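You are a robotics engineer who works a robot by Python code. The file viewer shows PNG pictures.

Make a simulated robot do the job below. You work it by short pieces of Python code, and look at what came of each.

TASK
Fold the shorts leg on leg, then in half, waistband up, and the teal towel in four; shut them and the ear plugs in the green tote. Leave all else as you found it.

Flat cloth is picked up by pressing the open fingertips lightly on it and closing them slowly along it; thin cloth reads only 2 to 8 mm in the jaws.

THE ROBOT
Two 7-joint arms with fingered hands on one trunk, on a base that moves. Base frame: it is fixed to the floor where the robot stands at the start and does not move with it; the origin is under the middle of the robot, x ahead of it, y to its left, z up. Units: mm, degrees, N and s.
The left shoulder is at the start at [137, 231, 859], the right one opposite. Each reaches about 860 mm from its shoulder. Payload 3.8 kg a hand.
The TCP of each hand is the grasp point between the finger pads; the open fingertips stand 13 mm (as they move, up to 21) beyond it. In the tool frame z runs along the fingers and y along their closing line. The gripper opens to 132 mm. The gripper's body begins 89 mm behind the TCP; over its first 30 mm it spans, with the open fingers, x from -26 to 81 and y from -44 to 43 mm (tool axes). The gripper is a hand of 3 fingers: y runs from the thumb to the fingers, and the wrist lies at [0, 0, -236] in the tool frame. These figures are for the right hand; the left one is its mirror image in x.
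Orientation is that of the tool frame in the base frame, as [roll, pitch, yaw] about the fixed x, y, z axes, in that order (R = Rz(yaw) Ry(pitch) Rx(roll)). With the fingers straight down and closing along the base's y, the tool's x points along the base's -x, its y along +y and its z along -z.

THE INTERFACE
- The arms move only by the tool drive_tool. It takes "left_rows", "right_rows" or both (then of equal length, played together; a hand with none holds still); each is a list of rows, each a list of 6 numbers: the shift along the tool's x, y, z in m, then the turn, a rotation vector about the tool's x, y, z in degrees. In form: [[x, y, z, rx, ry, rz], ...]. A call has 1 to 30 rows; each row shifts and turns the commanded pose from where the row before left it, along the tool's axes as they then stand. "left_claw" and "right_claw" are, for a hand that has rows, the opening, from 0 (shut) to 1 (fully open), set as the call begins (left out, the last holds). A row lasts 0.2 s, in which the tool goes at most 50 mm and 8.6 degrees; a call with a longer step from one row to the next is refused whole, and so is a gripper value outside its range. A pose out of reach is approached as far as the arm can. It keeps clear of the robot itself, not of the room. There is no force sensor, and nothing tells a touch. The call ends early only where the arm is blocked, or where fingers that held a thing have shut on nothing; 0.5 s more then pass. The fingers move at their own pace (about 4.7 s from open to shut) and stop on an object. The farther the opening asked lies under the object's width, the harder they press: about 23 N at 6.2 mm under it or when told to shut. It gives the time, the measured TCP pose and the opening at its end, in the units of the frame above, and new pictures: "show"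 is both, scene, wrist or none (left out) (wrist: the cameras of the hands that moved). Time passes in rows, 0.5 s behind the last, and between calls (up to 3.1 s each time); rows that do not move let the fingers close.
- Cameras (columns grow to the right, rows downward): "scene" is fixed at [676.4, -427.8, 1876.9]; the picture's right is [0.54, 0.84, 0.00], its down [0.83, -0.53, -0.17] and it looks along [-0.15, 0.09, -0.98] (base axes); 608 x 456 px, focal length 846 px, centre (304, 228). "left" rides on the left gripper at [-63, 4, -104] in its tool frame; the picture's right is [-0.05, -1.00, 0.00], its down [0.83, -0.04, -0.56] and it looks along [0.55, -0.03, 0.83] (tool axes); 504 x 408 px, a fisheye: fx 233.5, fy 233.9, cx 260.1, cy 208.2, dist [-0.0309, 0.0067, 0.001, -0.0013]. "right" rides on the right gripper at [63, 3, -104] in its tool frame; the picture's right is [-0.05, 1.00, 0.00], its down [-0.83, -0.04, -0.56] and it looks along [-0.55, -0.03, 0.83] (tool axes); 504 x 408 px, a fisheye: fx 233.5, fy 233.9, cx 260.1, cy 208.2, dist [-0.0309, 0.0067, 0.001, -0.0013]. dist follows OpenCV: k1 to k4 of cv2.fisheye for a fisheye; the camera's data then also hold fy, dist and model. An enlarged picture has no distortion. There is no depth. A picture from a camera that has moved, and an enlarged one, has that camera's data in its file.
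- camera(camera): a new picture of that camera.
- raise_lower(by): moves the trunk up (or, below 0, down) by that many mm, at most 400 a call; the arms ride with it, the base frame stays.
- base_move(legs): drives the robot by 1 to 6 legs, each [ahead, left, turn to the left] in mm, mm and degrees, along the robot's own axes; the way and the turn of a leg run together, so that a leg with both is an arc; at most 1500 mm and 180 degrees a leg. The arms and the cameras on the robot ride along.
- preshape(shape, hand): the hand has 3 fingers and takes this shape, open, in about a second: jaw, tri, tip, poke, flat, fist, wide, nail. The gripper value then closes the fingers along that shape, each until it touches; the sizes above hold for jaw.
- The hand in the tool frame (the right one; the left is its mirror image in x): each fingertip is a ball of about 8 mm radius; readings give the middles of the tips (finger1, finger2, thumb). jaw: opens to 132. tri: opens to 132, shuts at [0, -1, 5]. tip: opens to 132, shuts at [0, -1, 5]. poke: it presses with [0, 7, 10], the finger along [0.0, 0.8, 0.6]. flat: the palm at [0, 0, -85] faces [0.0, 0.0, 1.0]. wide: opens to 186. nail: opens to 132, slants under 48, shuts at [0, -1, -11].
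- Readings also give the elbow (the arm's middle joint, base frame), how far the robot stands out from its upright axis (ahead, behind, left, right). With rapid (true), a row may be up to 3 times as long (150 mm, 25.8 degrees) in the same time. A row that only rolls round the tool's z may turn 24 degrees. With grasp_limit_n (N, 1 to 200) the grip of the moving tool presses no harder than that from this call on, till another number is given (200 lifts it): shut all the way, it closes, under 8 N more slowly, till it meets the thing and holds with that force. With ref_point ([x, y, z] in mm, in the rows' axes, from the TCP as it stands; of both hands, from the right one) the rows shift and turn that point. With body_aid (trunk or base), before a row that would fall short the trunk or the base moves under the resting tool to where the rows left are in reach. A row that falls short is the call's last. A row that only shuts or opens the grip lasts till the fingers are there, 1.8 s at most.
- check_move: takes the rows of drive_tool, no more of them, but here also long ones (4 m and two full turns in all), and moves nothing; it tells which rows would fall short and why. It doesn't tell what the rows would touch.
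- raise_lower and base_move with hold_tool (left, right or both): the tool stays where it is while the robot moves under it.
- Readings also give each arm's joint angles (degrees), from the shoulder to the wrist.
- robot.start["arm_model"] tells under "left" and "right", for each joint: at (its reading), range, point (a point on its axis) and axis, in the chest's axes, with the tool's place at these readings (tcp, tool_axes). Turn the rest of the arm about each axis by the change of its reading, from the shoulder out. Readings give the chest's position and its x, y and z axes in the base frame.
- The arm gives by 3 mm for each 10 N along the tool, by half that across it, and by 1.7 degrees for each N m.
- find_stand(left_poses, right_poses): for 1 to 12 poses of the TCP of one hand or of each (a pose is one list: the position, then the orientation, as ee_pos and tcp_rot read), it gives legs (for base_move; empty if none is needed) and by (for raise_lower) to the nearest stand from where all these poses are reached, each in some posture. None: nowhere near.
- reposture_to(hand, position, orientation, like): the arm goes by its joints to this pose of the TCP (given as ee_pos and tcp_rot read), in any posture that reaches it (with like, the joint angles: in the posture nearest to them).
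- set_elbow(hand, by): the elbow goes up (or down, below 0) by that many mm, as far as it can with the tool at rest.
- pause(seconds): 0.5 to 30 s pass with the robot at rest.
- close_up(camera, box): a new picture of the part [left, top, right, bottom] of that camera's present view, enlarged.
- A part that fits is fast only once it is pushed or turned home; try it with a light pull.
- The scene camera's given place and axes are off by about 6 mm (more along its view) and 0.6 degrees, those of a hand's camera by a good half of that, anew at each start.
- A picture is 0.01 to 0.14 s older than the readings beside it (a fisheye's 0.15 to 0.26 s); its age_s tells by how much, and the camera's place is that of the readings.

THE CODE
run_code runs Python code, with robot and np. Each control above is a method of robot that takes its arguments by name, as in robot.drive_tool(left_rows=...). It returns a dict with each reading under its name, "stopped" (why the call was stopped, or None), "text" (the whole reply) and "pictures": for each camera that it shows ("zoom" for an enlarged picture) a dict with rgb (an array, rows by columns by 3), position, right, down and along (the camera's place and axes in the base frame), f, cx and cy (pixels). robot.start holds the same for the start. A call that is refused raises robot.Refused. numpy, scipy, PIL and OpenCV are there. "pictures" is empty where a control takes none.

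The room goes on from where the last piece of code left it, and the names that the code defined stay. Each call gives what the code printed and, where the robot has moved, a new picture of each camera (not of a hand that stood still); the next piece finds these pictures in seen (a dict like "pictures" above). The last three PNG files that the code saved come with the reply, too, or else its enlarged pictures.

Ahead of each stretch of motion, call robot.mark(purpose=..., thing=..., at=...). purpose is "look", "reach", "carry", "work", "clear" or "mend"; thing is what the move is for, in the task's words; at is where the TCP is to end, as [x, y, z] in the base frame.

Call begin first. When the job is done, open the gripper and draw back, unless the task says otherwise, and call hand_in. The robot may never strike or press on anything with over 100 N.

Request:
begin()

```text
The code runs in /workdir/runs/start0.
clock: 0.0
left_ee_pos: [437.1, -49.2, 854.4]
left_tcp_rot: [180.0, -0.3, -180.0]
left_gripper_width: 131.8
left_shape: jaw
left_fingertips: [[-12.1, 74.2, 4.6], [11.6, 74.0, 5.1], [-0.2, -74.8, 4.2]]
left_joint angles: [156.6, 39.5, -70.6, 92.3, -61.7, 103.1, 2.2]
left_elbow: [423.1, 239.0, 1009.9]
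right_ee_pos: [358.4, -449.8, 842.5]
right_tcp_rot: [-179.6, 0.0, 179.8]
right_gripper_width: 131.8
right_shape: jaw
right_fingertips: [[12.7, 74.3, 5.6], [-11.9, 73.4, 5.1], [-0.2, -75.7, 4.3]]
right_joint angles: [-61.9, 91.3, 131.3, 111.1, 117.5, -110.9, -63.6]
right_elbow: [102.1, -546.1, 960.0]
trunk travel left (down, up): [-146.0, 336.0]
robot x, y, heading: [1.7, 1.0, -0.1]
stands out: [520.0, 300.0, 310.0, 620.0]
chest position: [91.1, 0.0, 849.1]
chest axes: [[0.7477, 0.0, -0.6641], [0.0, 1.0, 0.0], [0.6641, 0.0, 0.7477]]
at 0 s; pictures: scene, right, left
```

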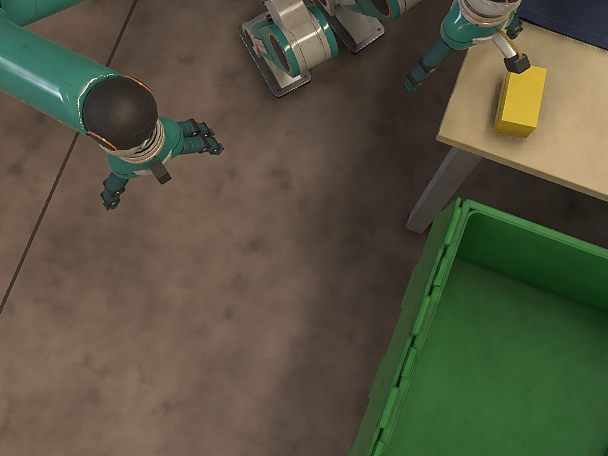

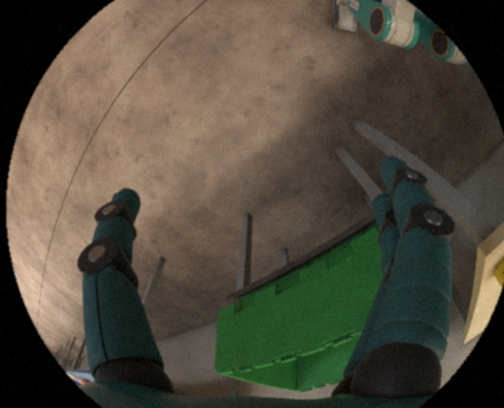

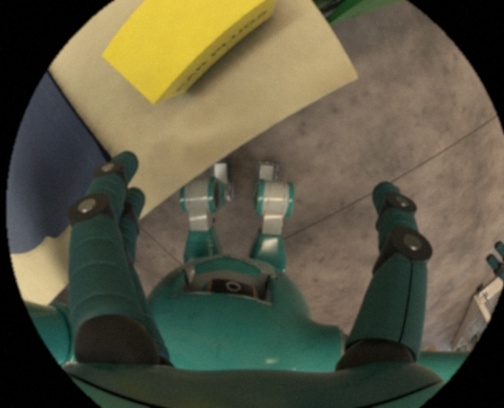

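```python
import json
s=robot.start
for k,v in s.items():
    if k=='pictures':
        for c,p in v.items():
            print(c,{kk:(vv if kk!='rgb' else vv.shape) for kk,vv in p.items()})
    else: print(k,v)
print([a for a in dir(robot) if not a.startswith('_')])
import os; print(os.getcwd(), os.listdir('.'))
```

```text
stopped None
text clock: 0.0
left_ee_pos: [437.1, -49.2, 854.4]
left_tcp_rot: [180.0, -0.3, -180.0]
left_gripper_width: 131.8
left_shape: jaw
left_fingertips: [[-12.1, 74.2, 4.6], [11.6, 74.0, 5.1], [-0.2, -74.8, 4.2]]
left_joint angles: [156.6, 39.5, -70.6, 92.3, -61.7, 103.1, 2.2]
left_elbow: [423.1, 239.0, 1009.9]
right_ee_pos: [358.4, -449.8, 842.5]
right_tcp_rot: [-179.6, 0.0, 179.8]
right_gripper_width: 131.8
right_shape: jaw
right_fingertips: [[12.7, 74.3, 5.6], [-11.9, 73.4, 5.1], [-0.2, -75.7, 4.3]]
right_joint angles: [-61.9, 91.3, 131.3, 111.1, 117.5, -110.9, -63.6]
right_elbow: [102.1, -546.1, 960.0]
trunk travel left (down, up): [-146.0, 336.0]
robot x, y, heading: [1.7, 1.0, -0.1]
stands out: [520.0, 300.0, 310.0, 620.0]
chest position: [91.1, 0.0, 849.1]
chest axes: [[0.7477, 0.0, -0.6641], [0.0, 1.0, 0.0], [0.6641, 0.0, 0.7477]]
clock 0.0
left_ee_pos [437.1, -49.2, 854.4]
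left_tcp_rot [180.0, -0.3, -180.0]
left_gripper_width 131.8
left_shape jaw
left_fingertips [[-12.1, 74.2, 4.6], [11.6, 74.0, 5.1], [-0.2, -74.8, 4.2]]
left_joint angles [156.6, 39.5, -70.6, 92.3, -61.7, 103.1, 2.2]
left_elbow [423.1, 239.0, 1009.9]
right_ee_pos [358.4, -449.8, 842.5]
right_tcp_rot [-179.6, 0.0, 179.8]
right_gripper_width 131.8
right_shape jaw
right_fingertips [[12.7, 74.3, 5.6], [-11.9, 73.4, 5.1], [-0.2, -75.7, 4.3]]
right_joint angles [-61.9, 91.3, 131.3, 111.1, 117.5, -110.9, -63.6]
right_elbow [102.1, -546.1, 960.0]
trunk travel left (down, up) [-146.0, 336.0]
robot x, y, heading [1.7, 1.0, -0.1]
stands out [520.0, 300.0, 310.0, 620.0]
chest position [91.1, 0.0, 849.1]
chest axes [[0.7477, 0.0, -0.6641], [0.0, 1.0, 0.0], [0.6641, 0.0, 0.7477]]
scene {'position': array([ 676.4, -427.8, 1876.9]), 'right': array([0.5382, 0.8428, 0.    ]), 'down': array([ 0.8301, -0.5301, -0.1729]), 'along': array([-0.1457,  0.0931, -0.9849]), 'f': 846.3, 'cx': 304.0, 'cy': 228.0, 'age_s': 0.085, 'rgb': (456, 608, 3)}
right {'position': array([ 295.5, -446.8,  945.6]), 'right': array([ 0.0556,  0.9985, -0.0081]), 'down': array([ 0.8304, -0.0417,  0.5557]), 'along': array([ 0.5545, -0.0377, -0.8314]), 'f': 233.5, 'cx': 260.1, 'cy': 208.2, 'fy': 233.9, 'dist': array([-0.0309,  0.0067,  0.001 , -0.0013]), 'model': 'fisheye', 'age_s': 0.184, 'rgb': (408, 504, 3)}
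left {'position': array([501.8, -45.9, 958.1]), 'right': array([ 5.170e-02, -9.987e-01,  9.000e-04]), 'down': array([-0.8277, -0.0424,  0.5597]), 'along': array([-0.5588, -0.0297, -0.8287]), 'f': 233.5, 'cx': 260.1, 'cy': 208.2, 'fy': 233.9, 'dist': array([-0.0309,  0.0067,  0.001 , -0.0013]), 'model': 'fisheye', 'age_s': 0.247, 'rgb': (408, 504, 3)}
arm_model {'left': {'at': [156.63, 39.47, -70.59, 92.26, -61.74, 103.05, 2.24], 'range': [[-66.0, 170.0], [-23.0, 147.0], [-147.0, 147.0], [2.0, 144.0], [-164.0, 164.0], [-115.0, 115.0], [-172.0, 172.0]], 'point': [[20.0, 173.9, 0.0], [28.1, 231.3, 37.4], [63.6, 242.1, 126.7], [141.6, 238.5, 340.5], [135.3, 148.0, 381.8], [99.4, -49.0, 411.2], [135.7, -49.0, 369.9]], 'axis': [[0.0, -0.9553, -0.2955], [-0.918, -0.1172, 0.3789], [-0.367, -0.1113, -0.9235], [0.9158, -0.2174, -0.3377], [0.1775, 0.9734, -0.1452], [0.751, -0.0386, 0.6592], [-0.6597, 0.0004, 0.7515]], 'slides': [False, False, False, False, False, False, False], 'tcp': [255.3, -49.1, 233.6], 'tool_axes': [[-0.7515, -0.0004, -0.6597], [0.0, 1.0, -0.0005], [0.6597, -0.0004, -0.7515]]}, 'right': {'at': [-61.89, 91.31, 131.26, 111.07, 117.45, -110.91, -63.62], 'range': [[-66.0, 170.0], [-23.0, 147.0], [-147.0, 147.0], [2.0, 144.0], [-164.0, 164.0], [-115.0, 115.0], [-172.0, 172.0]], 'point': [[20.0, -173.9, 0.0], [2.0, -239.7, 10.3], [-21.3, -332.3, 25.9], [-66.1, -546.0, 90.1], [-32.0, -532.1, 182.7], [47.3, -448.1, 348.9], [83.8, -448.5, 307.8]], 'axis': [[0.0, -0.9553, 0.2955], [-0.4712, 0.2607, 0.8426], [-0.2414, -0.957, 0.161], [-0.9137, 0.28, 0.2945], [0.3919, 0.415, 0.8211], [0.3257, -0.8973, 0.2981], [0.6639, -0.0074, -0.7478]], 'slides': [False, False, False, False, False, False, False], 'tcp': [204.2, -449.9, 172.2], 'tool_axes': [[-0.7478, 0.0032, -0.664], [0.0073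, 1.0, -0.0034], [0.6639, -0.0074, -0.7478]]}}
['Refused', 'start']
/workdir/runs/start0 ['now.json', '.link', '.new', '.mark', '.shown', 'printed.txt', 'pics']
at 0 s; pictures: none, as the robot has not moved
```

```python
import cv2
from PIL import Image
from scipy.spatial.transform import Rotation as Rot
def ray(p,u,v):
    if p.get('model')=='fisheye':
        K=np.array([[p['f'],0,p['cx']],[0,p['fy'],p['cy']],[0,0,1]])
        xd=(u-p['cx'])/p['f']; yd=(v-p['cy'])/p['fy']; td=np.hypot(xd,yd)
        th=td; k=p['dist']
        for _ in range(30):
            f=th*(1+k[0]*th**2+k[1]*th**4+k[2]*th**6+k[3]*th**8)-td
            df=1+3*k[0]*th**2+5*k[1]*th**4+7*k[2]*th**6+9*k[3]*th**8
            th-=f/df
        s=np.sin(th)/max(td,1e-9)
        d=xd*s*p['right']+yd*s*p['down']+np.cos(th)*p['along']
    else:
        d=(u-p['cx'])/p['f']*p['right']+(v-p['cy'])/p['f']*p['down']+p['along']
    return np.array(p['position'],float),d/np.linalg.norm(d)
def hit(p,u,v,z):
    o,d=ray(p,u,v); return o+d*(z-o[2])/d[2]
def proj(p,P):
    P=np.asarray(P,float); D=P-p['position']
    x=D@p['right'];y=D@p['down'];z=D@p['along']
    if p.get('model')=='fisheye':
        r=np.hypot(x,y); th=np.arctan2(r,z);k=p['dist']
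        td=th*(1+k[0]*th**2+k[1]*th**4+k[2]*th**6+k[3]*th**8)
        s=td/np.maximum(r,1e-9)
        return np.stack([p['cx']+p['f']*x*s,p['cy']+p['fy']*y*s],-1)
    return np.stack([p['cx']+p['f']*x/z,p['cy']+p['f']*y/z],-1)
def tri(*obs):
    A=np.zeros((3,3));b=np.zeros(3);R=[]
    for p,u,v in obs:
        o,d=ray(p,u,v);M=np.eye(3)-np.outer(d,d);A+=M;b+=M@o;R.append((o,M))
    X=np.linalg.solve(A,b)
    return X,[float(np.linalg.norm(M@(X-o))) for o,M in R]
def save(img,name,s=1):
    if s!=1: img=cv2.resize(img,None,fx=s,fy=s,interpolation=cv2.INTER_CUBIC)
    Image.fromarray(np.asarray(img,np.uint8)).save(name)
P0=robot.start['pictures']
np.set_printoptions(precision=1,suppress=True)
print(tri((P0['scene'],437,139),(P0['left'],358,78)))
for c in P0: save(P0[c]['rgb'],c+'0.png',2)
```

```text
(array([ 508.3, -113.9,  796.4]), [2.281047339987195, 2.281047339987301])
at 0 s; pictures: scene0.png, right0.png, left0.png
```

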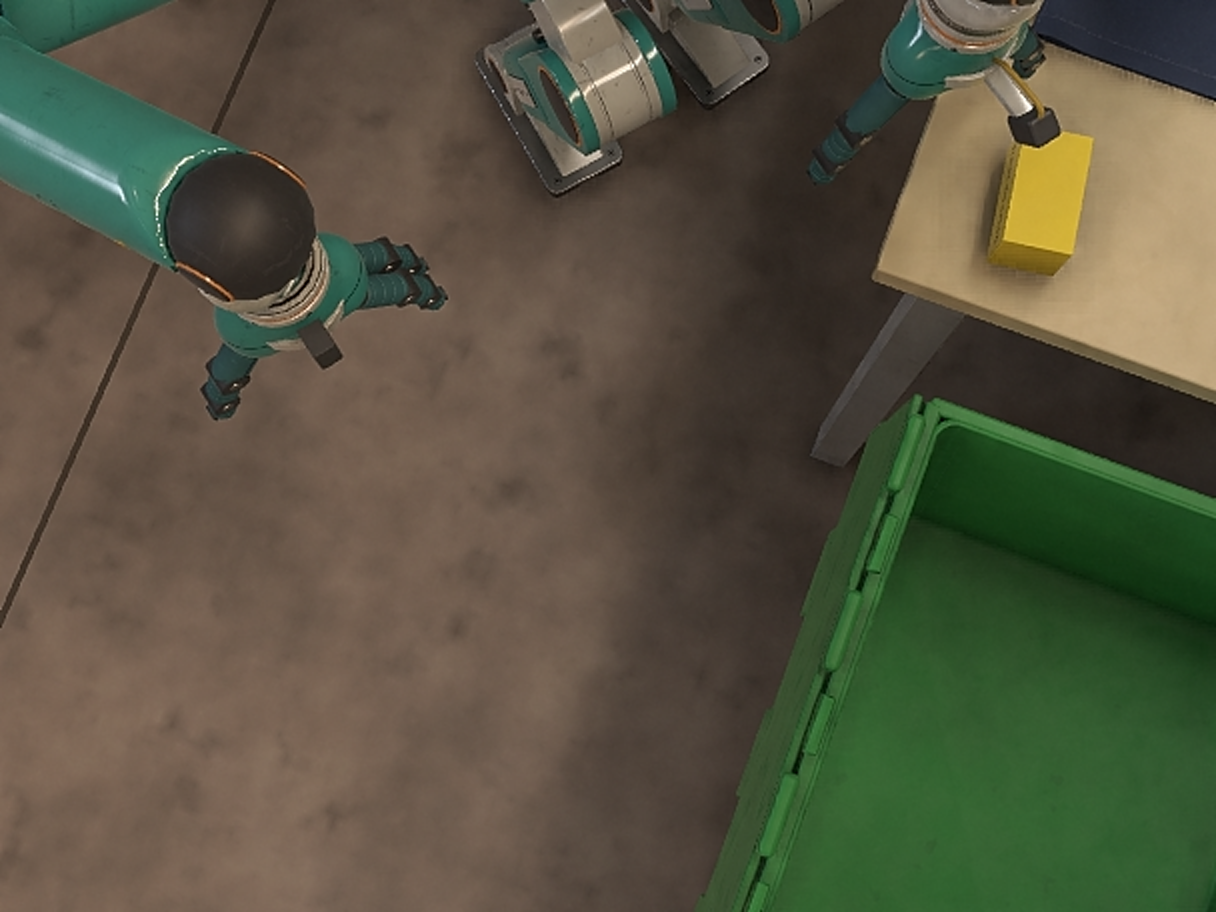

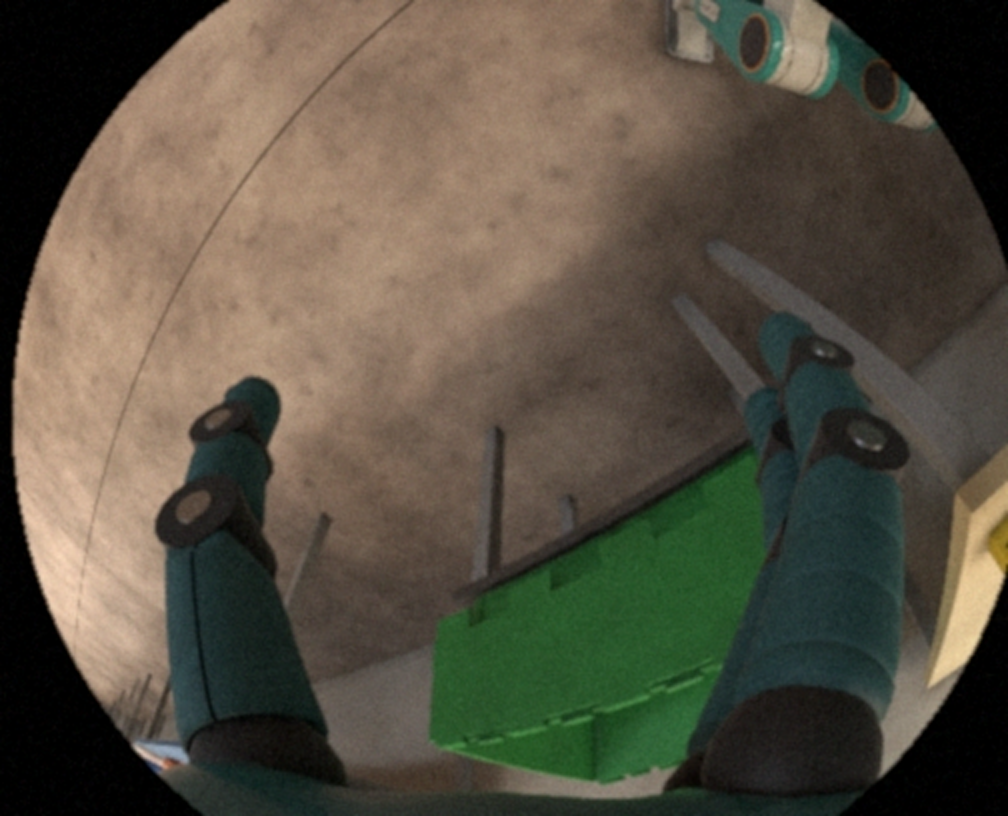

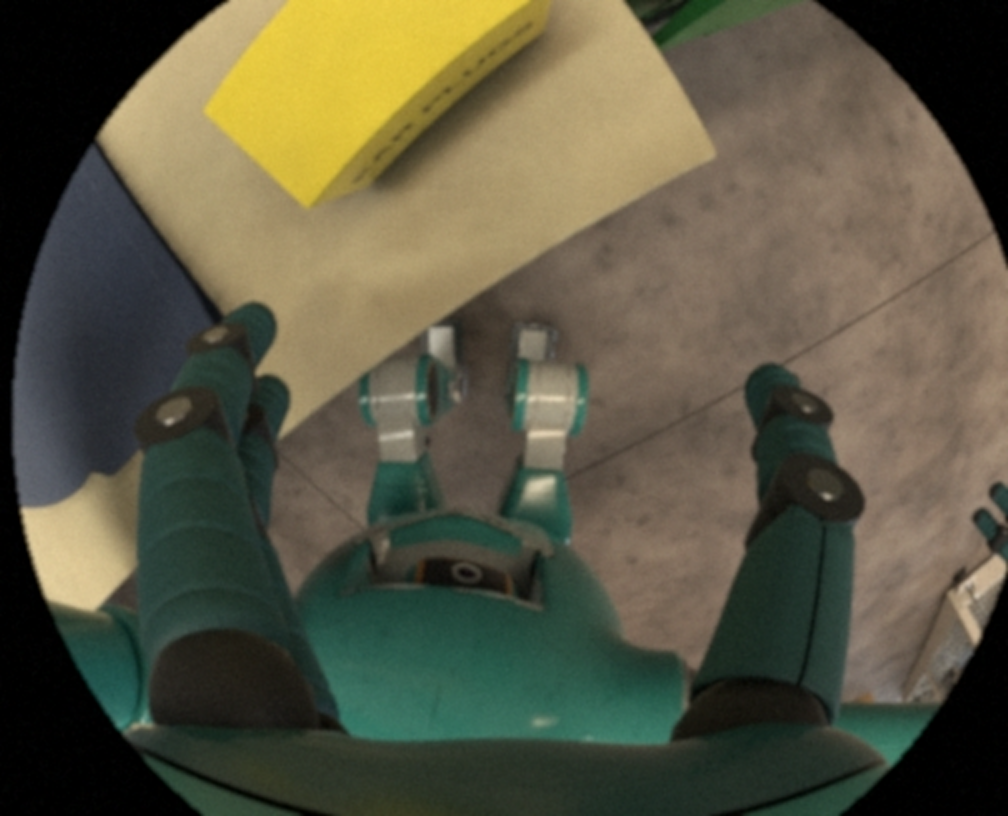

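```python
S=P0['scene'];L=P0['left'];Rr=P0['right']
print('box top corner',tri((S,510,66),(L,154,103)), tri((S,546,68),(L,102.5,55)))
for z in (770,796):
    print(z,[hit(S,*q,z) for q in [(437,139),(467,52),(608,196),(522,22),(608,50)]])
    print(z,[hit(L,*q,z) for q in [(358,78),(140,218),(50,303),(315,0),(48,70),(108,158),(50,237),(20,252)]])
for z in (600,700,800):
    print('tote',z,[hit(S,*q,z) for q in [(465,200),(608,250),(378,456)]])
print([hit(S,*q,0) for q in [(412,231),(280,96),(355,52)]])
print([hit(Rr,*q,0) for q in [(357,122),(339,148),(247,214),(284,248),(163,258)]])
z1=robot.close_up(camera='scene',box=[400,0,608,156])
z2=robot.close_up(camera='scene',box=[340,190,608,456])
z3=robot.close_up(camera='right',box=[180,190,420,408])
```

```text
box top corner (array([488. ,   5.3, 847.5]), [0.9049476223436075, 0.9049476223436]) (array([517.5,  39.4, 847.8]), [2.617016553889903, 2.617016553889982])
770 [array([ 506.5, -105.7,  770. ]), array([426. ,  -1.3, 770. ]), array([694.8,  42.7, 770. ]), array([430.9,  87.9, 770. ]), array([528.2, 164.2, 770. ])]
770 [array([ 506.8, -125.8,  770. ]), array([355. ,  80.2, 770. ]), array([ 22.5, 523.4, 770. ]), array([568.7, -84.6, 770. ]), array([537.5, 177.9, 770. ]), array([427.8, 103. , 770. ]), array([301.1, 285.8, 770. ]), array([231.5, 470.8, 770. ])]
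796 [array([ 510.5, -113.3,  796. ]), array([431.9, -11.3, 796. ]), array([694.3,  31.7, 796. ]), array([436.7,  75.8, 796. ]), array([531.7, 150.3, 796. ])]
796 [array([ 506.1, -114.7,  796. ]), array([375.3,  62.8, 796. ]), array([ 88.7, 444.7, 796. ]), array([559.4, -79.3, 796. ]), array([532.6, 147. , 796. ]), array([438. ,  82.5, 796. ]), array([328.9, 240. , 796. ]), array([268.9, 399.4, 796. ])]
tote 600 [array([584.1, -74.4, 600. ]), array([765.7,  65.3, 600. ]), array([ 831.1, -398.1,  600. ])]
tote 700 [array([ 591.3, -102.1,  700. ]), array([758.7,  26.7, 700. ]), array([ 819. , -400.4,  700. ])]
tote 800 [array([ 598.6, -129.8,  800. ]), array([751.7, -11.9, 800. ]), array([ 806.9, -402.8,  800. ])]
[array([535.3, -49.2,   0. ]), array([ 107.3, -130.2,    0. ]), array([110.9,  74.8,   0. ])]
[array([503.7, -49.8,   0. ]), array([ 626.5, -125.8,    0. ]), array([ 957.4, -556.5,    0. ]), array([1199.2, -371.3,    0. ]), array([ 1271.8, -1122. ,     0. ])]
at 0 s; pictures: 002_zoom.png, 003_zoom.png, 004_zoom.png
```

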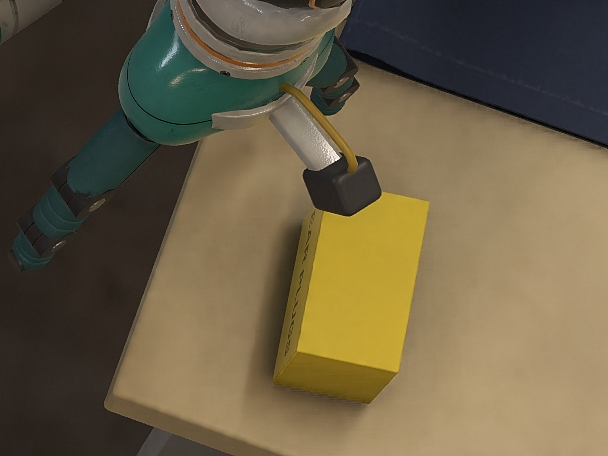

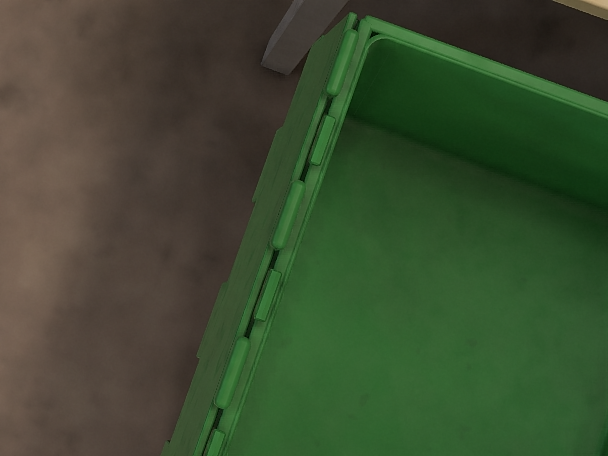

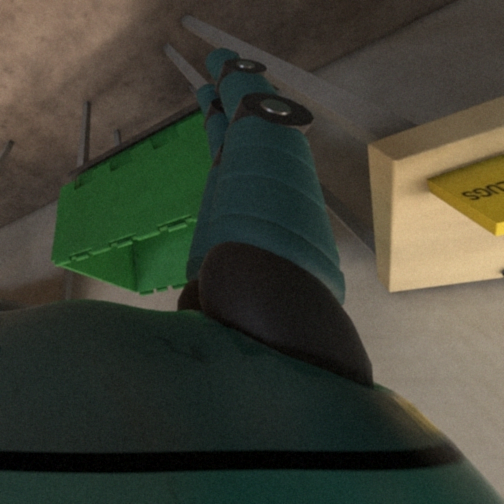

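```python
robot.mark(purpose='look',thing='shorts and teal towel on the table',at=[437,-49,1104])
r=robot.raise_lower(by=250)
print(r['text'])
```

```text
clock: 3.6
left_ee_pos: [437.6, -48.9, 1103.2]
left_tcp_rot: [-180.0, -0.4, 180.0]
left_gripper_width: 131.8
left_shape: jaw
left_fingertips: [[-12.1, 74.2, 4.6], [11.6, 74.0, 5.1], [-0.2, -74.8, 4.2]]
left_joint angles: [133.1, 32.7, -61.5, 80.9, -70.7, 109.4, -6.2]
left_elbow: [381.0, 224.0, 1232.0]
right_ee_pos: [358.5, -449.6, 1091.4]
right_tcp_rot: [-179.5, 0.1, 179.8]
right_gripper_width: 131.8
right_shape: jaw
right_fingertips: [[12.7, 74.3, 5.6], [-11.9, 73.4, 5.1], [-0.2, -75.7, 4.3]]
right_joint angles: [-38.4, 106.9, 92.9, 100.7, 112.0, -114.3, -63.3]
right_elbow: [106.9, -543.0, 1196.1]
trunk travel left (down, up): [-396.0, 86.0]
robot x, y, heading: [1.8, 1.0, -0.1]
stands out: [520.0, 280.0, 310.0, 610.0]
chest position: [35.6, -0.1, 1095.0]
chest axes: [[0.9097, 0.0001, -0.4152], [0.0, 1.0, 0.0001], [0.4152, 0.0, 0.9097]]
at 4 s; pictures: scene, right, left
```

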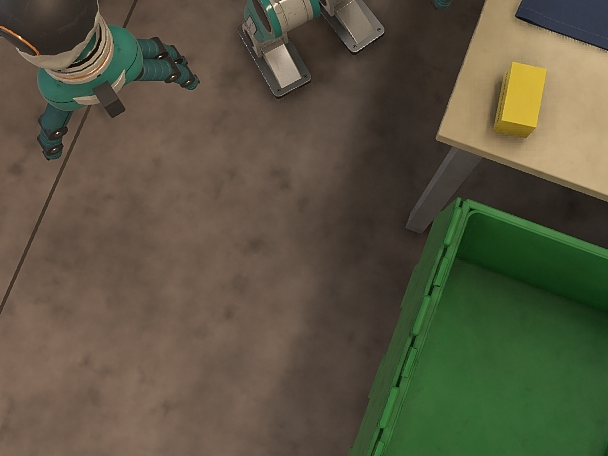

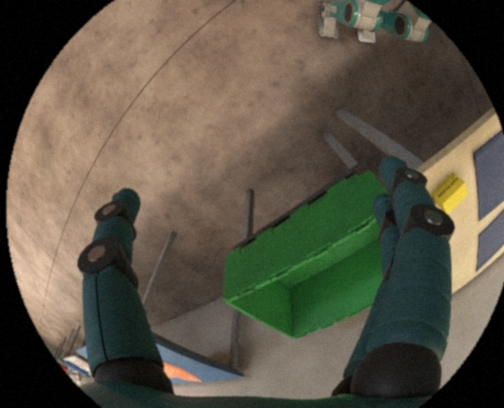

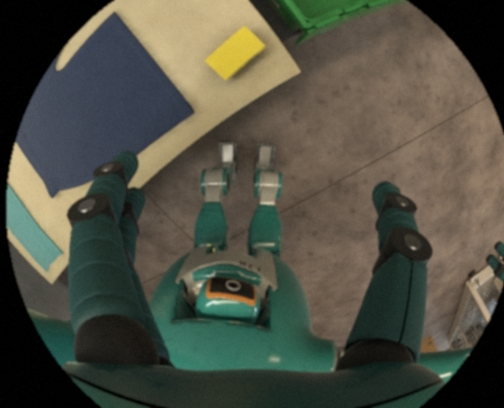

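```python
P1=dict(seen)
A=np.radians(37.5); O=np.array([509.,-114,0])
U=np.array([np.cos(A),np.sin(A),0]);V=np.array([-np.sin(A),np.cos(A),0]);Z=np.array([0,0,1.])
TR=np.stack([U,V,Z],1)
def W(u,v=None,z=None):
    if v is None: u,v,z=u
    return O+U*u+V*v+Z*z
def T(P): return (np.asarray(P,float)-O)@TR
def ortho(p,z,ur=(-100,900),vr=(-700,1400),s=0.55,grid=100,name=None):
    # picture: up = +u, left = +v
    us=np.arange(ur[1],ur[0],-1/s);vs=np.arange(vr[1],vr[0],-1/s)
    uu,vv=np.meshgrid(us,vs,indexing='ij')
    P=O+uu[...,None]*U+vv[...,None]*V+Z*z
    q=proj(p,P).astype(np.float32)
    if p.get('model')!='fisheye':
        q[((P-p['position'])@p['along'])<=0]=-10
    im=cv2.remap(np.ascontiguousarray(p['rgb']),q[...,0].copy(),q[...,1].copy(),cv2.INTER_CUBIC)
    if grid:
        ov=im.copy()
        for u in np.arange(np.ceil(ur[0]/grid)*grid,ur[1],grid):
            y=int(round((ur[1]-u)*s));cv2.line(ov,(0,y),(im.shape[1],y),(255,255,255),1)
        for v in np.arange(np.ceil(vr[0]/grid)*grid,vr[1],grid):
            x=int(round((vr[1]-v)*s));cv2.line(ov,(x,0),(x,im.shape[0]),(255,255,255),1)
        im=cv2.addWeighted(ov,0.25,im,0.75,0)
        for u in np.arange(np.ceil(ur[0]/grid)*grid,ur[1],grid):
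            y=int(round((ur[1]-u)*s));cv2.putText(im,str(int(u)),(2,y-2),0,0.4,(255,60,60),1)
        for v in np.arange(np.ceil(vr[0]/grid)*grid,vr[1],grid):
            x=int(round((vr[1]-v)*s));cv2.putText(im,str(int(v)),(x+2,12),0,0.4,(255,60,60),1)
    if name: save(im,name)
    return im
S1=P1['scene'];L1=P1['left'];R1=P1['right']
X,e=tri((S1,437,139),(L1,301,72),(L,358,78));print('corner',T(X),e)
X,e=tri((S1,515,16),(L1,193,113));print('shorts corner',T(X),e)
ortho(L1,796,name='a.png');ortho(R1,796,name='b.png')
save(R1['rgb'],'c.png',2)
```

```text
corner [ -1.6   0.8 796.3] [3.3729692861759886, 2.1881800041284247, 1.2007528994227359]
shorts corner [ 45.1 194.5 806.5] [0.5742731408655638, 0.5742731408656714]
at 4 s; pictures: a.png, b.png, c.png
```

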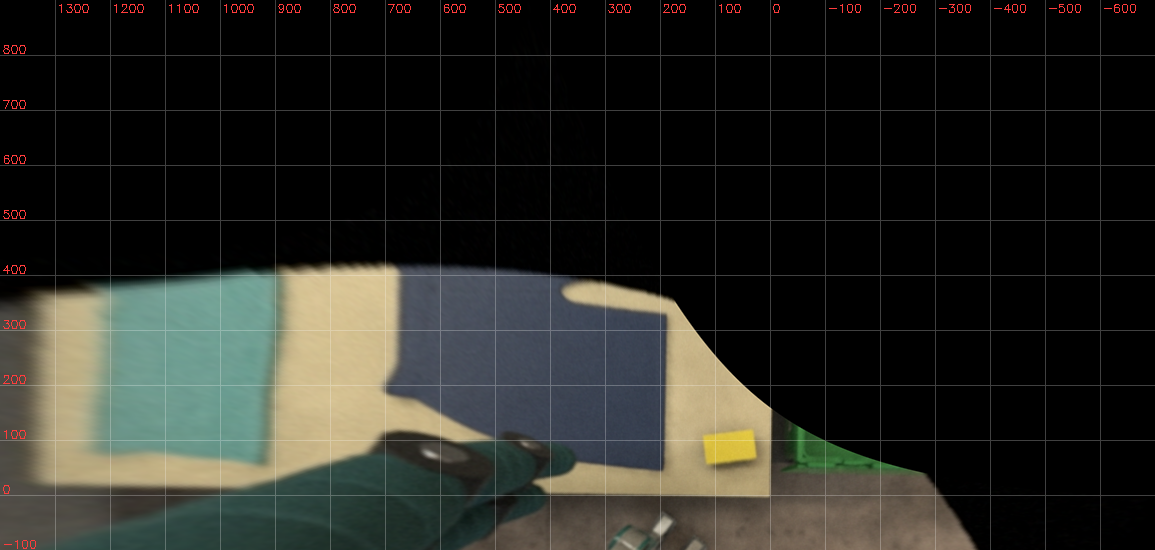

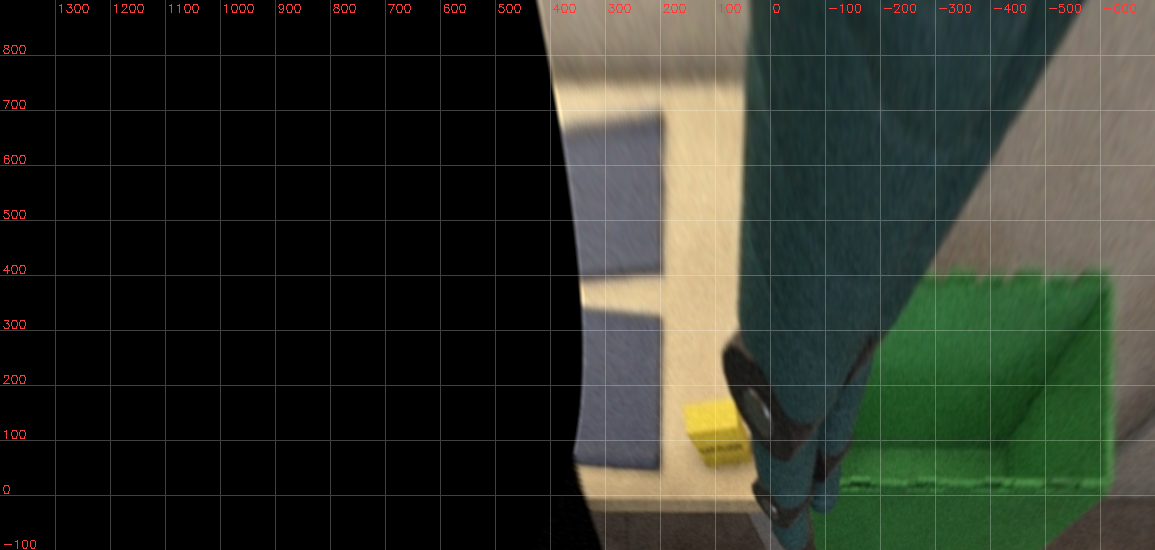

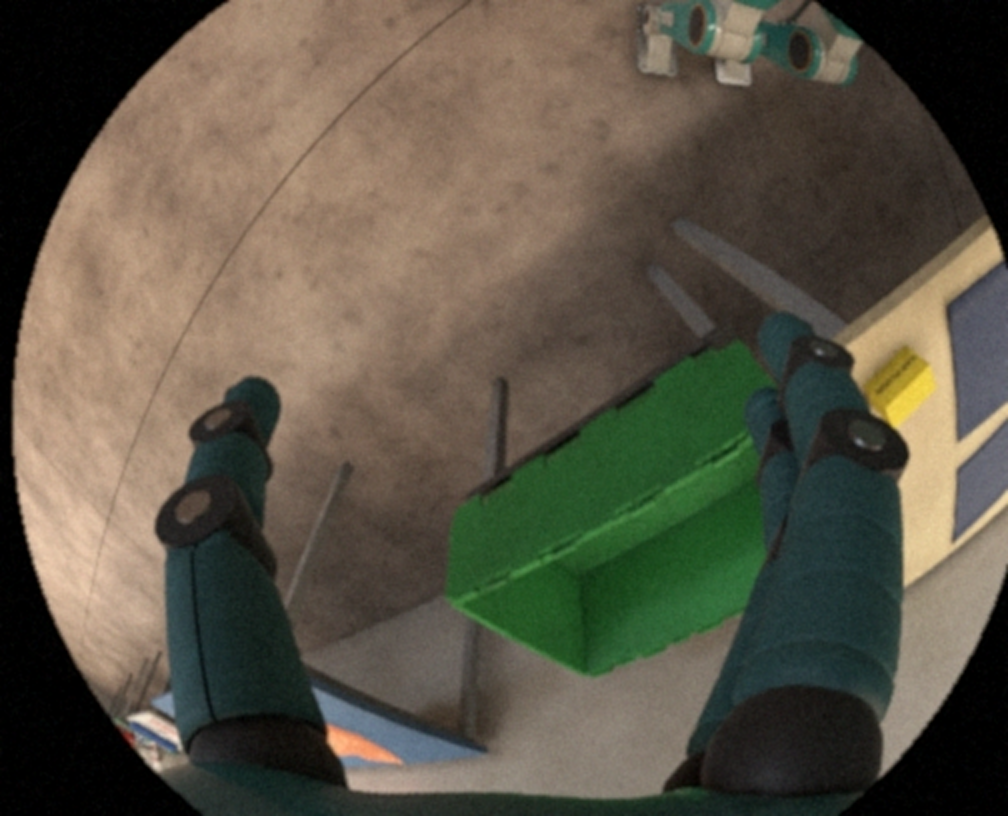

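```python
print(hit(L1,232,247,796),hit(L1,232,247,760),hit(L,232,255,796))
for q in [(212,170),(268,172),(210,205),(265,210)]:
    print(q,[hit(L1,*q,z) for z in (400,500,600)])
def rpy(R): return Rot.from_matrix(R).as_euler('xyz',degrees=True)
def Rm(e): return Rot.from_euler('xyz',e,degrees=True).as_matrix()
def frame(zd,yd):
    "tool orientation from finger direction and closing direction given in table axes"
    z=TR@np.array(zd,float);z/=np.linalg.norm(z);y=TR@np.array(yd,float);y-=z*(y@z);y/=np.linalg.norm(y)
    return np.stack([np.cross(y,z),y,z],1)
def pose6(p,R): return [float(x) for x in list(p)+list(rpy(R))]
def stand_after(legs,xyh):
    x,y,h=xyh
    out=[]
    for a,l,t in legs:
        hr=np.radians(h)
        x+=a*np.cos(hr)-l*np.sin(hr);y+=a*np.sin(hr)+l*np.cos(hr);h+=t
        out.append((T([x,y,0])[:2],round(h-37.5,1)))
    return out
for ur in (600,680,720):
  for yd in (1,-1):
    q=robot.find_stand(left_poses=[pose6(W(545,670,812),frame((0,0,-1),(yd,0,0)))],right_poses=[pose6(W(ur,215,812),frame((0,0,-1),(yd,0,0)))])
    print(ur,yd,q['text'])
    if q.get('legs'): print(stand_after(q['legs'],(1.8,1,-0.1)))
```

```text
[106.4   2.2 796. ] [ 71.7   6.5 760. ] [335.3 -26.8 796. ]
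(212, 170) [array([123.3, 119.7, 400. ]), array([170.2,  99.2, 500. ]), array([217.2,  78.7, 600. ])]
(268, 172) [array([123.4, -95.7, 400. ]), array([170.4, -89.6, 500. ]), array([217.3, -83.4, 600. ])]
(210, 205) [array([-38.9, 137.2, 400. ]), array([ 28.2, 114.5, 500. ]), array([ 95.2,  91.8, 600. ])]
(265, 210) [array([-52.4, -95.2, 400. ]), array([ 16.4, -89.1, 500. ]), array([ 85.1, -83. , 600. ])]
600 1 legs: None
by: None
600 -1 legs: None
by: None
680 1 legs: None
by: None
680 -1 legs: None
by: None
720 1 legs: None
by: None
720 -1 legs: None
by: None
at 4 s; pictures: scene
```

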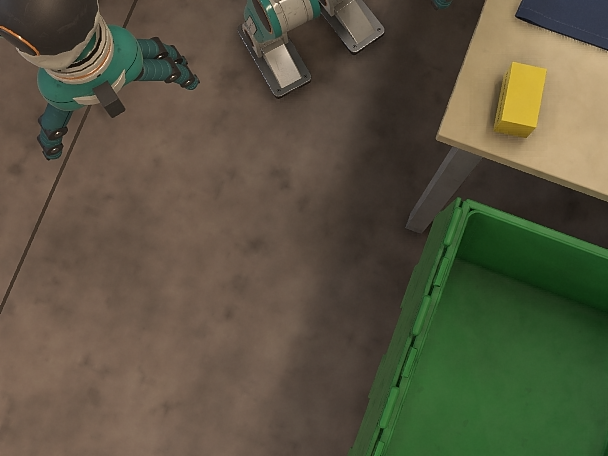

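```python
def fs(lp=None,rp=None,xyh=(1.8,1,-0.1)):
    kw={}
    if lp: kw['left_poses']=lp
    if rp: kw['right_poses']=rp
    q=robot.find_stand(**kw)
    return (q.get('legs'),q.get('by'),stand_after(q['legs'],xyh) if q.get('legs') else None)
for u in (300,400,450,500,550,600,650):
    print('R',u,fs(rp=[pose6(W(u,215,812),frame((0,0,-1),(0,1,0)))]))
for u in (300,400,450,500,550):
    print('both',u,fs([pose6(W(u,670,812),frame((0,0,-1),(0,-1,0)))],[pose6(W(u,215,812),frame((0,0,-1),(0,1,0)))]))
for t in (20,35,50,65):
    zd=(np.sin(np.radians(t)),0,-np.cos(np.radians(t)))
    print('tilt',t,fs([pose6(W(545,670,812),frame(zd,(0,-1,0)))],[pose6(W(670,215,812),frame(zd,(0,1,0)))]))
```

```text
R 300 ([[150.0, 225.0, 0.0]], 0.0, [(array([-76.3, 486.7]), -37.6)])
R 400 ([[150.0, 225.0, 0.0], [0.0, 0.0, 30.0]], 0.0, [(array([-76.3, 486.7]), -37.6), (array([-76.3, 486.7]), -7.6)])
R 450 ([[150.0, 75.0, 0.0], [0.0, 0.0, 60.0]], 0.0, [(array([-167.8,  367.9]), -37.6), (array([-167.8,  367.9]), 22.4)])
R 500 ([[150.0, 150.0, 0.0], [0.0, 0.0, 60.0]], 0.0, [(array([-122. ,  427.3]), -37.6), (array([-122. ,  427.3]), 22.4)])
R 550 ([[150.0, 225.0, 0.0], [0.0, 0.0, 60.0]], 0.0, [(array([-76.3, 486.7]), -37.6), (array([-76.3, 486.7]), 22.4)])
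R 600 ([[150.0, 150.0, 0.0], [0.0, 0.0, 90.0]], 0.0, [(array([-122. ,  427.3]), -37.6), (array([-122. ,  427.3]), 52.4)])
R 650 ([[150.0, 150.0, 0.0], [0.0, 0.0, 90.0]], 0.0, [(array([-122. ,  427.3]), -37.6), (array([-122. ,  427.3]), 52.4)])
both 300 ([[150.0, 150.0, 0.0], [0.0, 0.0, 15.0]], 0.0, [(array([-122. ,  427.3]), -37.6), (array([-122. ,  427.3]), -22.6)])
both 400 ([[150.0, 225.0, 0.0], [0.0, 0.0, 30.0]], 0.0, [(array([-76.3, 486.7]), -37.6), (array([-76.3, 486.7]), -7.6)])
both 450 ([[225.0, 150.0, 0.0], [0.0, 0.0, 30.0]], 0.0, [(array([-62.6, 381.6]), -37.6), (array([-62.6, 381.6]), -7.6)])
both 500 ([[225.0, 150.0, 0.0], [0.0, 0.0, 30.0]], 0.0, [(array([-62.6, 381.6]), -37.6), (array([-62.6, 381.6]), -7.6)])
both 550 (None, None, None)
tilt 20 ([[150.0, 225.0, 0.0], [0.0, 0.0, 60.0]], 0.0, [(array([-76.3, 486.7]), -37.6), (array([-76.3, 486.7]), 22.4)])
tilt 35 ([[150.0, 225.0, 0.0], [0.0, 0.0, 60.0]], 0.0, [(array([-76.3, 486.7]), -37.6), (array([-76.3, 486.7]), 22.4)])
tilt 50 ([[150.0, 225.0, 0.0], [0.0, 0.0, 60.0]], 0.0, [(array([-76.3, 486.7]), -37.6), (array([-76.3, 486.7]), 22.4)])
tilt 65 ([[150.0, 225.0, 0.0], [0.0, 0.0, 60.0]], 0.0, [(array([-76.3, 486.7]), -37.6), (array([-76.3, 486.7]), 22.4)])
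at 4 s; pictures: scene
```

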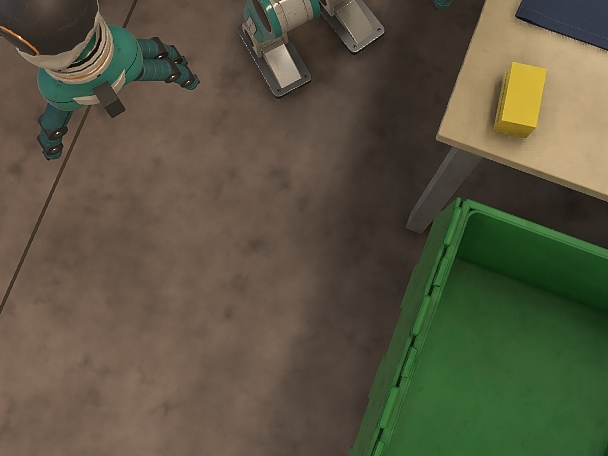

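```python
from scipy.optimize import least_squares
AM=robot.start['arm_model']
def rotax(a,t):
    K=np.array([[0,-a[2],a[1]],[a[2],0,-a[0]],[-a[1],a[0],0]]);return np.eye(3)+np.sin(t)*K+(1-np.cos(t))*K@K
MOD={}
for h in AM:
    m=AM[h];ax=np.array(m['axis']);ax/=np.linalg.norm(ax,axis=1)[:,None]
    MOD[h]=dict(at=np.array(m['at']),pt=np.array(m['point']),ax=ax,tcp=np.array(m['tcp']),R=Rot.from_matrix(np.array(m['tool_axes']).T).as_matrix(),rg=np.array(m['range']))
def fk(h,q,chest,full=False):
    m=MOD[h];R=chest[1].copy();t=chest[0].copy();pts=[];axs=[]
    for i in range(7):
        pts.append(R@m['pt'][i]+t);axs.append(R@m['ax'][i])
        Ri=rotax(m['ax'][i],np.radians(q[i]-m['at'][i]))
        t=t+R@(m['pt'][i]-Ri@m['pt'][i]);R=R@Ri
    p=R@m['tcp']+t;Rt=R@m['R']
    return (p,Rt,np.array(pts),np.array(axs)) if full else (p,Rt)
def chest_of(r): return (np.array(r['chest position'],float),Rot.from_matrix(np.array(r['chest axes']).T).as_matrix())
def chest_at(u,v,hd,z=1095):
    x=np.interp(z,[849,1095,1181],[89.4,33.8,10]);b=np.interp(z,[849,1095,1181],[41.6,24.5,17])
    Rz=Rot.from_euler('z',37.5+hd,degrees=True).as_matrix()
    return (W(u,v,z)+Rz@np.array([x,0,0]),Rz@Rot.from_euler('y',b,degrees=True).as_matrix())
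def ik(h,p,R,chest,q0,mar=3,it=120):
    rg=MOD[h]['rg'];lo=rg[:,0]+mar;hi=rg[:,1]-mar;q=np.clip(np.array(q0,float),lo,hi)
    for _ in range(it):
        pp,Rt,pts,axs=fk(h,q,chest,True)
        e=np.r_[p-pp,200*Rot.from_matrix(R@Rt.T).as_rotvec()]
        if np.linalg.norm(e)<0.2: break
        J=np.r_[np.cross(axs,pp-pts).T,200*axs.T]
        act=np.ones(7)
        for _2 in range(3):
            Jw=J*act;dq=Jw.T@np.linalg.solve(Jw@Jw.T+200*np.eye(6),e)
            bad=((q<=lo+1e-6)&(dq<0))|((q>=hi-1e-6)&(dq>0))
            if not bad.any(): break
            act[bad]=0
        dq=np.degrees(dq);dq*=min(1,15/max(abs(dq).max(),1e-9))
        q=np.clip(q+dq,lo,hi)
    return q,float(np.linalg.norm(e))
for h in ('left','right'):
    p,R=fk(h,r[h+'_joint angles'],chest_of(r));print(p,rpy(R),r[h+'_ee_pos'])
rng=np.random.default_rng(0)
def iks(h,p,R,chest,n=12):
    rg=MOD[h]['rg'];out=[]
    for i in range(n):
        q,e=ik(h,p,R,chest,rg[:,0]+(rg[:,1]-rg[:,0])*rng.uniform(.15,.85,7),it=60)
        out.append((e,q))
    out.sort(key=lambda a:a[0]);return out
def tz(t,az=0):
    t=np.radians(t);az=np.radians(az);return (np.sin(t)*np.cos(az),np.sin(t)*np.sin(az),-np.cos(t))
for hd in (0,10,20,30):
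    ch=chest_at(-75,430,hd)
    for t in (0,10,20):
        a=iks('right',W(675,215,812),frame(tz(t),(1,0,0)),ch,4)[0];b=iks('left',W(545,660,812),frame(tz(t),(1,0,0)),ch,4)[0]
        print(hd,t,round(a[0]),a[1],round(b[0]),b[1])
```

```text
[ 437.7  -48.8 1103.3] [ 180.    -0.5 -179.9] [437.6, -48.9, 1103.2]
[ 358.5 -449.6 1091.7] [-179.6    0.1  179.8] [358.5, -449.6, 1091.4]
0 0 35 [ 115.4   30.5 -125.7   23.4  139.8  -69.4    9.4] 0 [  90.9   50.9  -56.    69.5 -102.4   92.7 -143.9]
0 10 6 [105.4  18.9  31.4   8.7 -15.2 -77.9   0.7] 0 [135.4  -5.6 139.7  82.8  81.5  57.9 135. ]
0 20 0 [ 119.3   39.4 -123.2   46.2  122.9  -47.6   24.6] 0 [  74.8  -10.9   40.9   93.9  -29.5 -105.8  -23.6]
10 0 6 [100.8  36.2 -37.1  13.6  55.7 -88.    6.2] 0 [109.9  36.3 -86.2  51.4  98.  -80.1  28.1]
10 10 0 [ 83.3  30.6   6.3  46.3  16.3 -98.3   7.4] 0 [ 128.6   38.9 -125.6   68.9  -57.9   49.5 -147.3]
10 20 0 [101.3   0.3  84.8  65.5 123.4  79.8 148.7] 0 [ 96.3  48.  -68.7  82.2  68.  -73.   47.4]
20 0 0 [ 106.3   64.5 -102.    44.   -64.5   74.2 -161.4] 3 [113.7   7.2 -83.6  10.9  97.7 -83.5   7.3]
20 10 0 [  68.    47.2    1.4   63.1   34.9 -102.5   17.1] 0 [ 90.3   3.7  -7.5  49.1  15.5 -99.6   8.8]
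20 20 0 [ 67.   70.4 -34.3  77.4  64.  -77.7  38.6] 0 [ 82.4  10.8 -19.9  66.4  24.6 -95.1  17.6]
30 0 0 [ 63.6  72.4 -22.9  58.4  71.9 -95.7  24.4] 31 [ 115.2    0.4  -78.7   16.5  -89.4   77.8 -169. ]
30 10 0 [  83.5   21.4   74.4   75.2  -43.7 -103.5  -32.4] 4 [112.2  -4.1 -38.4  10.7  50.  -77.1   5.7]
30 20 0 [ 132.5   91.2 -143.    86.3  -79.9   37.8 -134.3] 0 [ 92.2 -16.2  16.3  46.8 -12.7 -87.6  -4.2]
at 4 s; pictures: none, as the robot has not moved
```

```python
def leg_to(u,v,hd,xyh):
    x,y,h=xyh;d=(W(u,v,0)-[x,y,0])[:2];hr=np.radians(h)
    d=np.array([[np.cos(hr),np.sin(hr)],[-np.sin(hr),np.cos(hr)]])@d
    t=(37.5+hd-h+180)%360-180;th=np.radians(t)
    if abs(th)>1e-4:
        Vm=np.array([[np.sin(th),-(1-np.cos(th))],[1-np.cos(th),np.sin(th)]])/th
        d=np.linalg.solve(Vm,d)
    return [float(d[0]),float(d[1]),float(t)]
ST={}
def upd(r):
    global ST
    ST={k:v for k,v in r.items() if k!='pictures'}
    return r
def xyh(): return ST['robot x, y, heading']
def rep(joints=True):
    x,y,h=xyh();print('t',ST['clock'],'stopped',ST['stopped'],'base',T([x,y,0])[:2],round(h-37.5,1),'chest z',ST['chest position'][2])
    for hnd in ('left','right'):
        R=TR.T@Rm(ST[hnd+'_tcp_rot'])
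        print(hnd,T(ST[hnd+'_ee_pos']),'z',np.round(R[:,2],2).tolist(),'y',np.round(R[:,1],2).tolist(),'w',ST[hnd+'_gripper_width'],'tips',ST[hnd+'_fingertips'])
        if joints: print('    q',ST[hnd+'_joint angles'],'elbow',T(ST[hnd+'_elbow']))
upd(r)
lg=leg_to(-82,430,15,xyh());print(lg)
robot.mark(purpose='reach',thing='shorts',at=W(350,500,1103).tolist())
r=upd(robot.base_move(legs=[lg]));rep()
```

```text
[248.27630624289915, 81.30549846265745, 52.599999999999994]
t 6.5 stopped None base [-87.2 435.1] 15.7 chest z 1094.9
left [ 345.8  504.3 1104.6] z [-0.01, -0.0, -1.0] y [-0.27, 0.96, 0.0] w 131.8 tips [[-12.1, 74.2, 4.6], [11.6, 74.0, 5.1], [-0.2, -74.8, 4.2]]
    q [133.3, 32.6, -61.5, 80.9, -70.7, 109.4, -6.2] elbow [ 216.2  751.6 1233. ]
right [ 379.5   97.8 1092.6] z [0.0, -0.01, -1.0] y [-0.27, 0.96, -0.01] w 131.8 tips [[12.7, 74.3, 5.6], [-11.9, 73.4, 5.1], [-0.2, -75.7, 4.3]]
    q [-38.4, 107.0, 93.0, 100.5, 112.0, -114.5, -63.3] elbow [ 164.9  -59.8 1196.1]
at 6 s; pictures: scene, right, left
```

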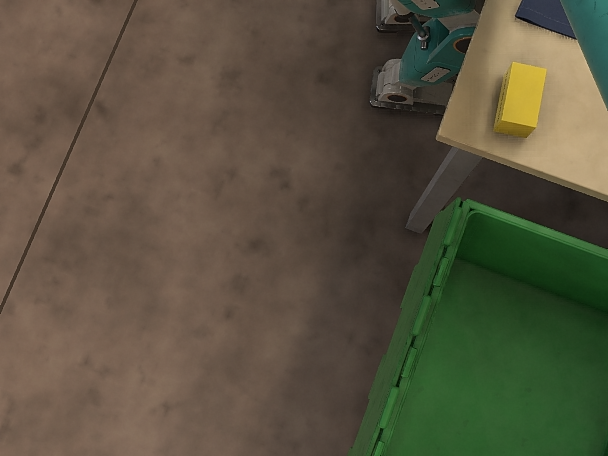

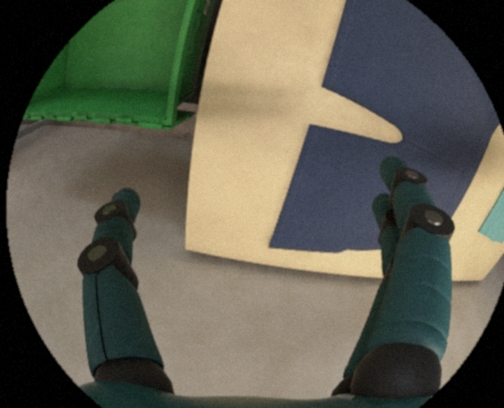

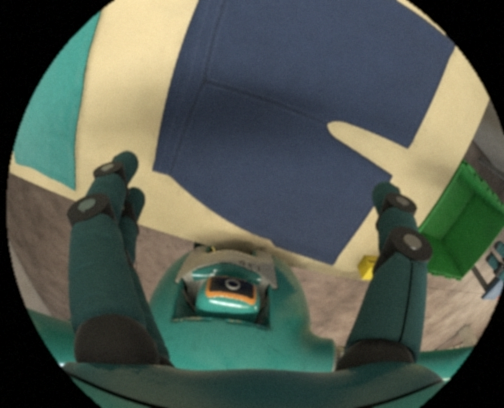

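```python
P2=dict(seen);L2=P2['left'];R2=P2['right']
for nm,ob in dict(inner_near=[(L2,408,148),(R2,322,86),(L1,114,12)],inner_far=[(L2,455,46),(R2,309,124)],crotch=[(L2,327,126),(R2,402,137),(L1,56,69)],nearhem=[(L2,333,265),(L1,193,113),(S1,515,16)],waistnear=[(L2,154,171),(L1,52,197)]).items():
    X,e=tri(*ob);print(nm,T(X),np.round(e,1))
ortho(L2,800,ur=(-50,800),vr=(-100,1300),s=0.8,name='a.png');ortho(R2,800,ur=(-50,800),vr=(-100,1300),s=0.8,name='b.png')
save(R2['rgb'],'c.png',2)
```

```text
inner_near [347.8 187.7 786.3] [44.4 33.9 12.8]
inner_far [490.4 219.3 874.3] [125.7 125.7]
crotch [355.4 373.5 802.7] [5.1 7.3 8.6]
nearhem [ 44.1 194.2 809.1] [2.3 0.6 1.8]
waistnear [176.3 663.4 819.9] [2.4 2.4]
at 6 s; pictures: a.png, b.png, c.png
```

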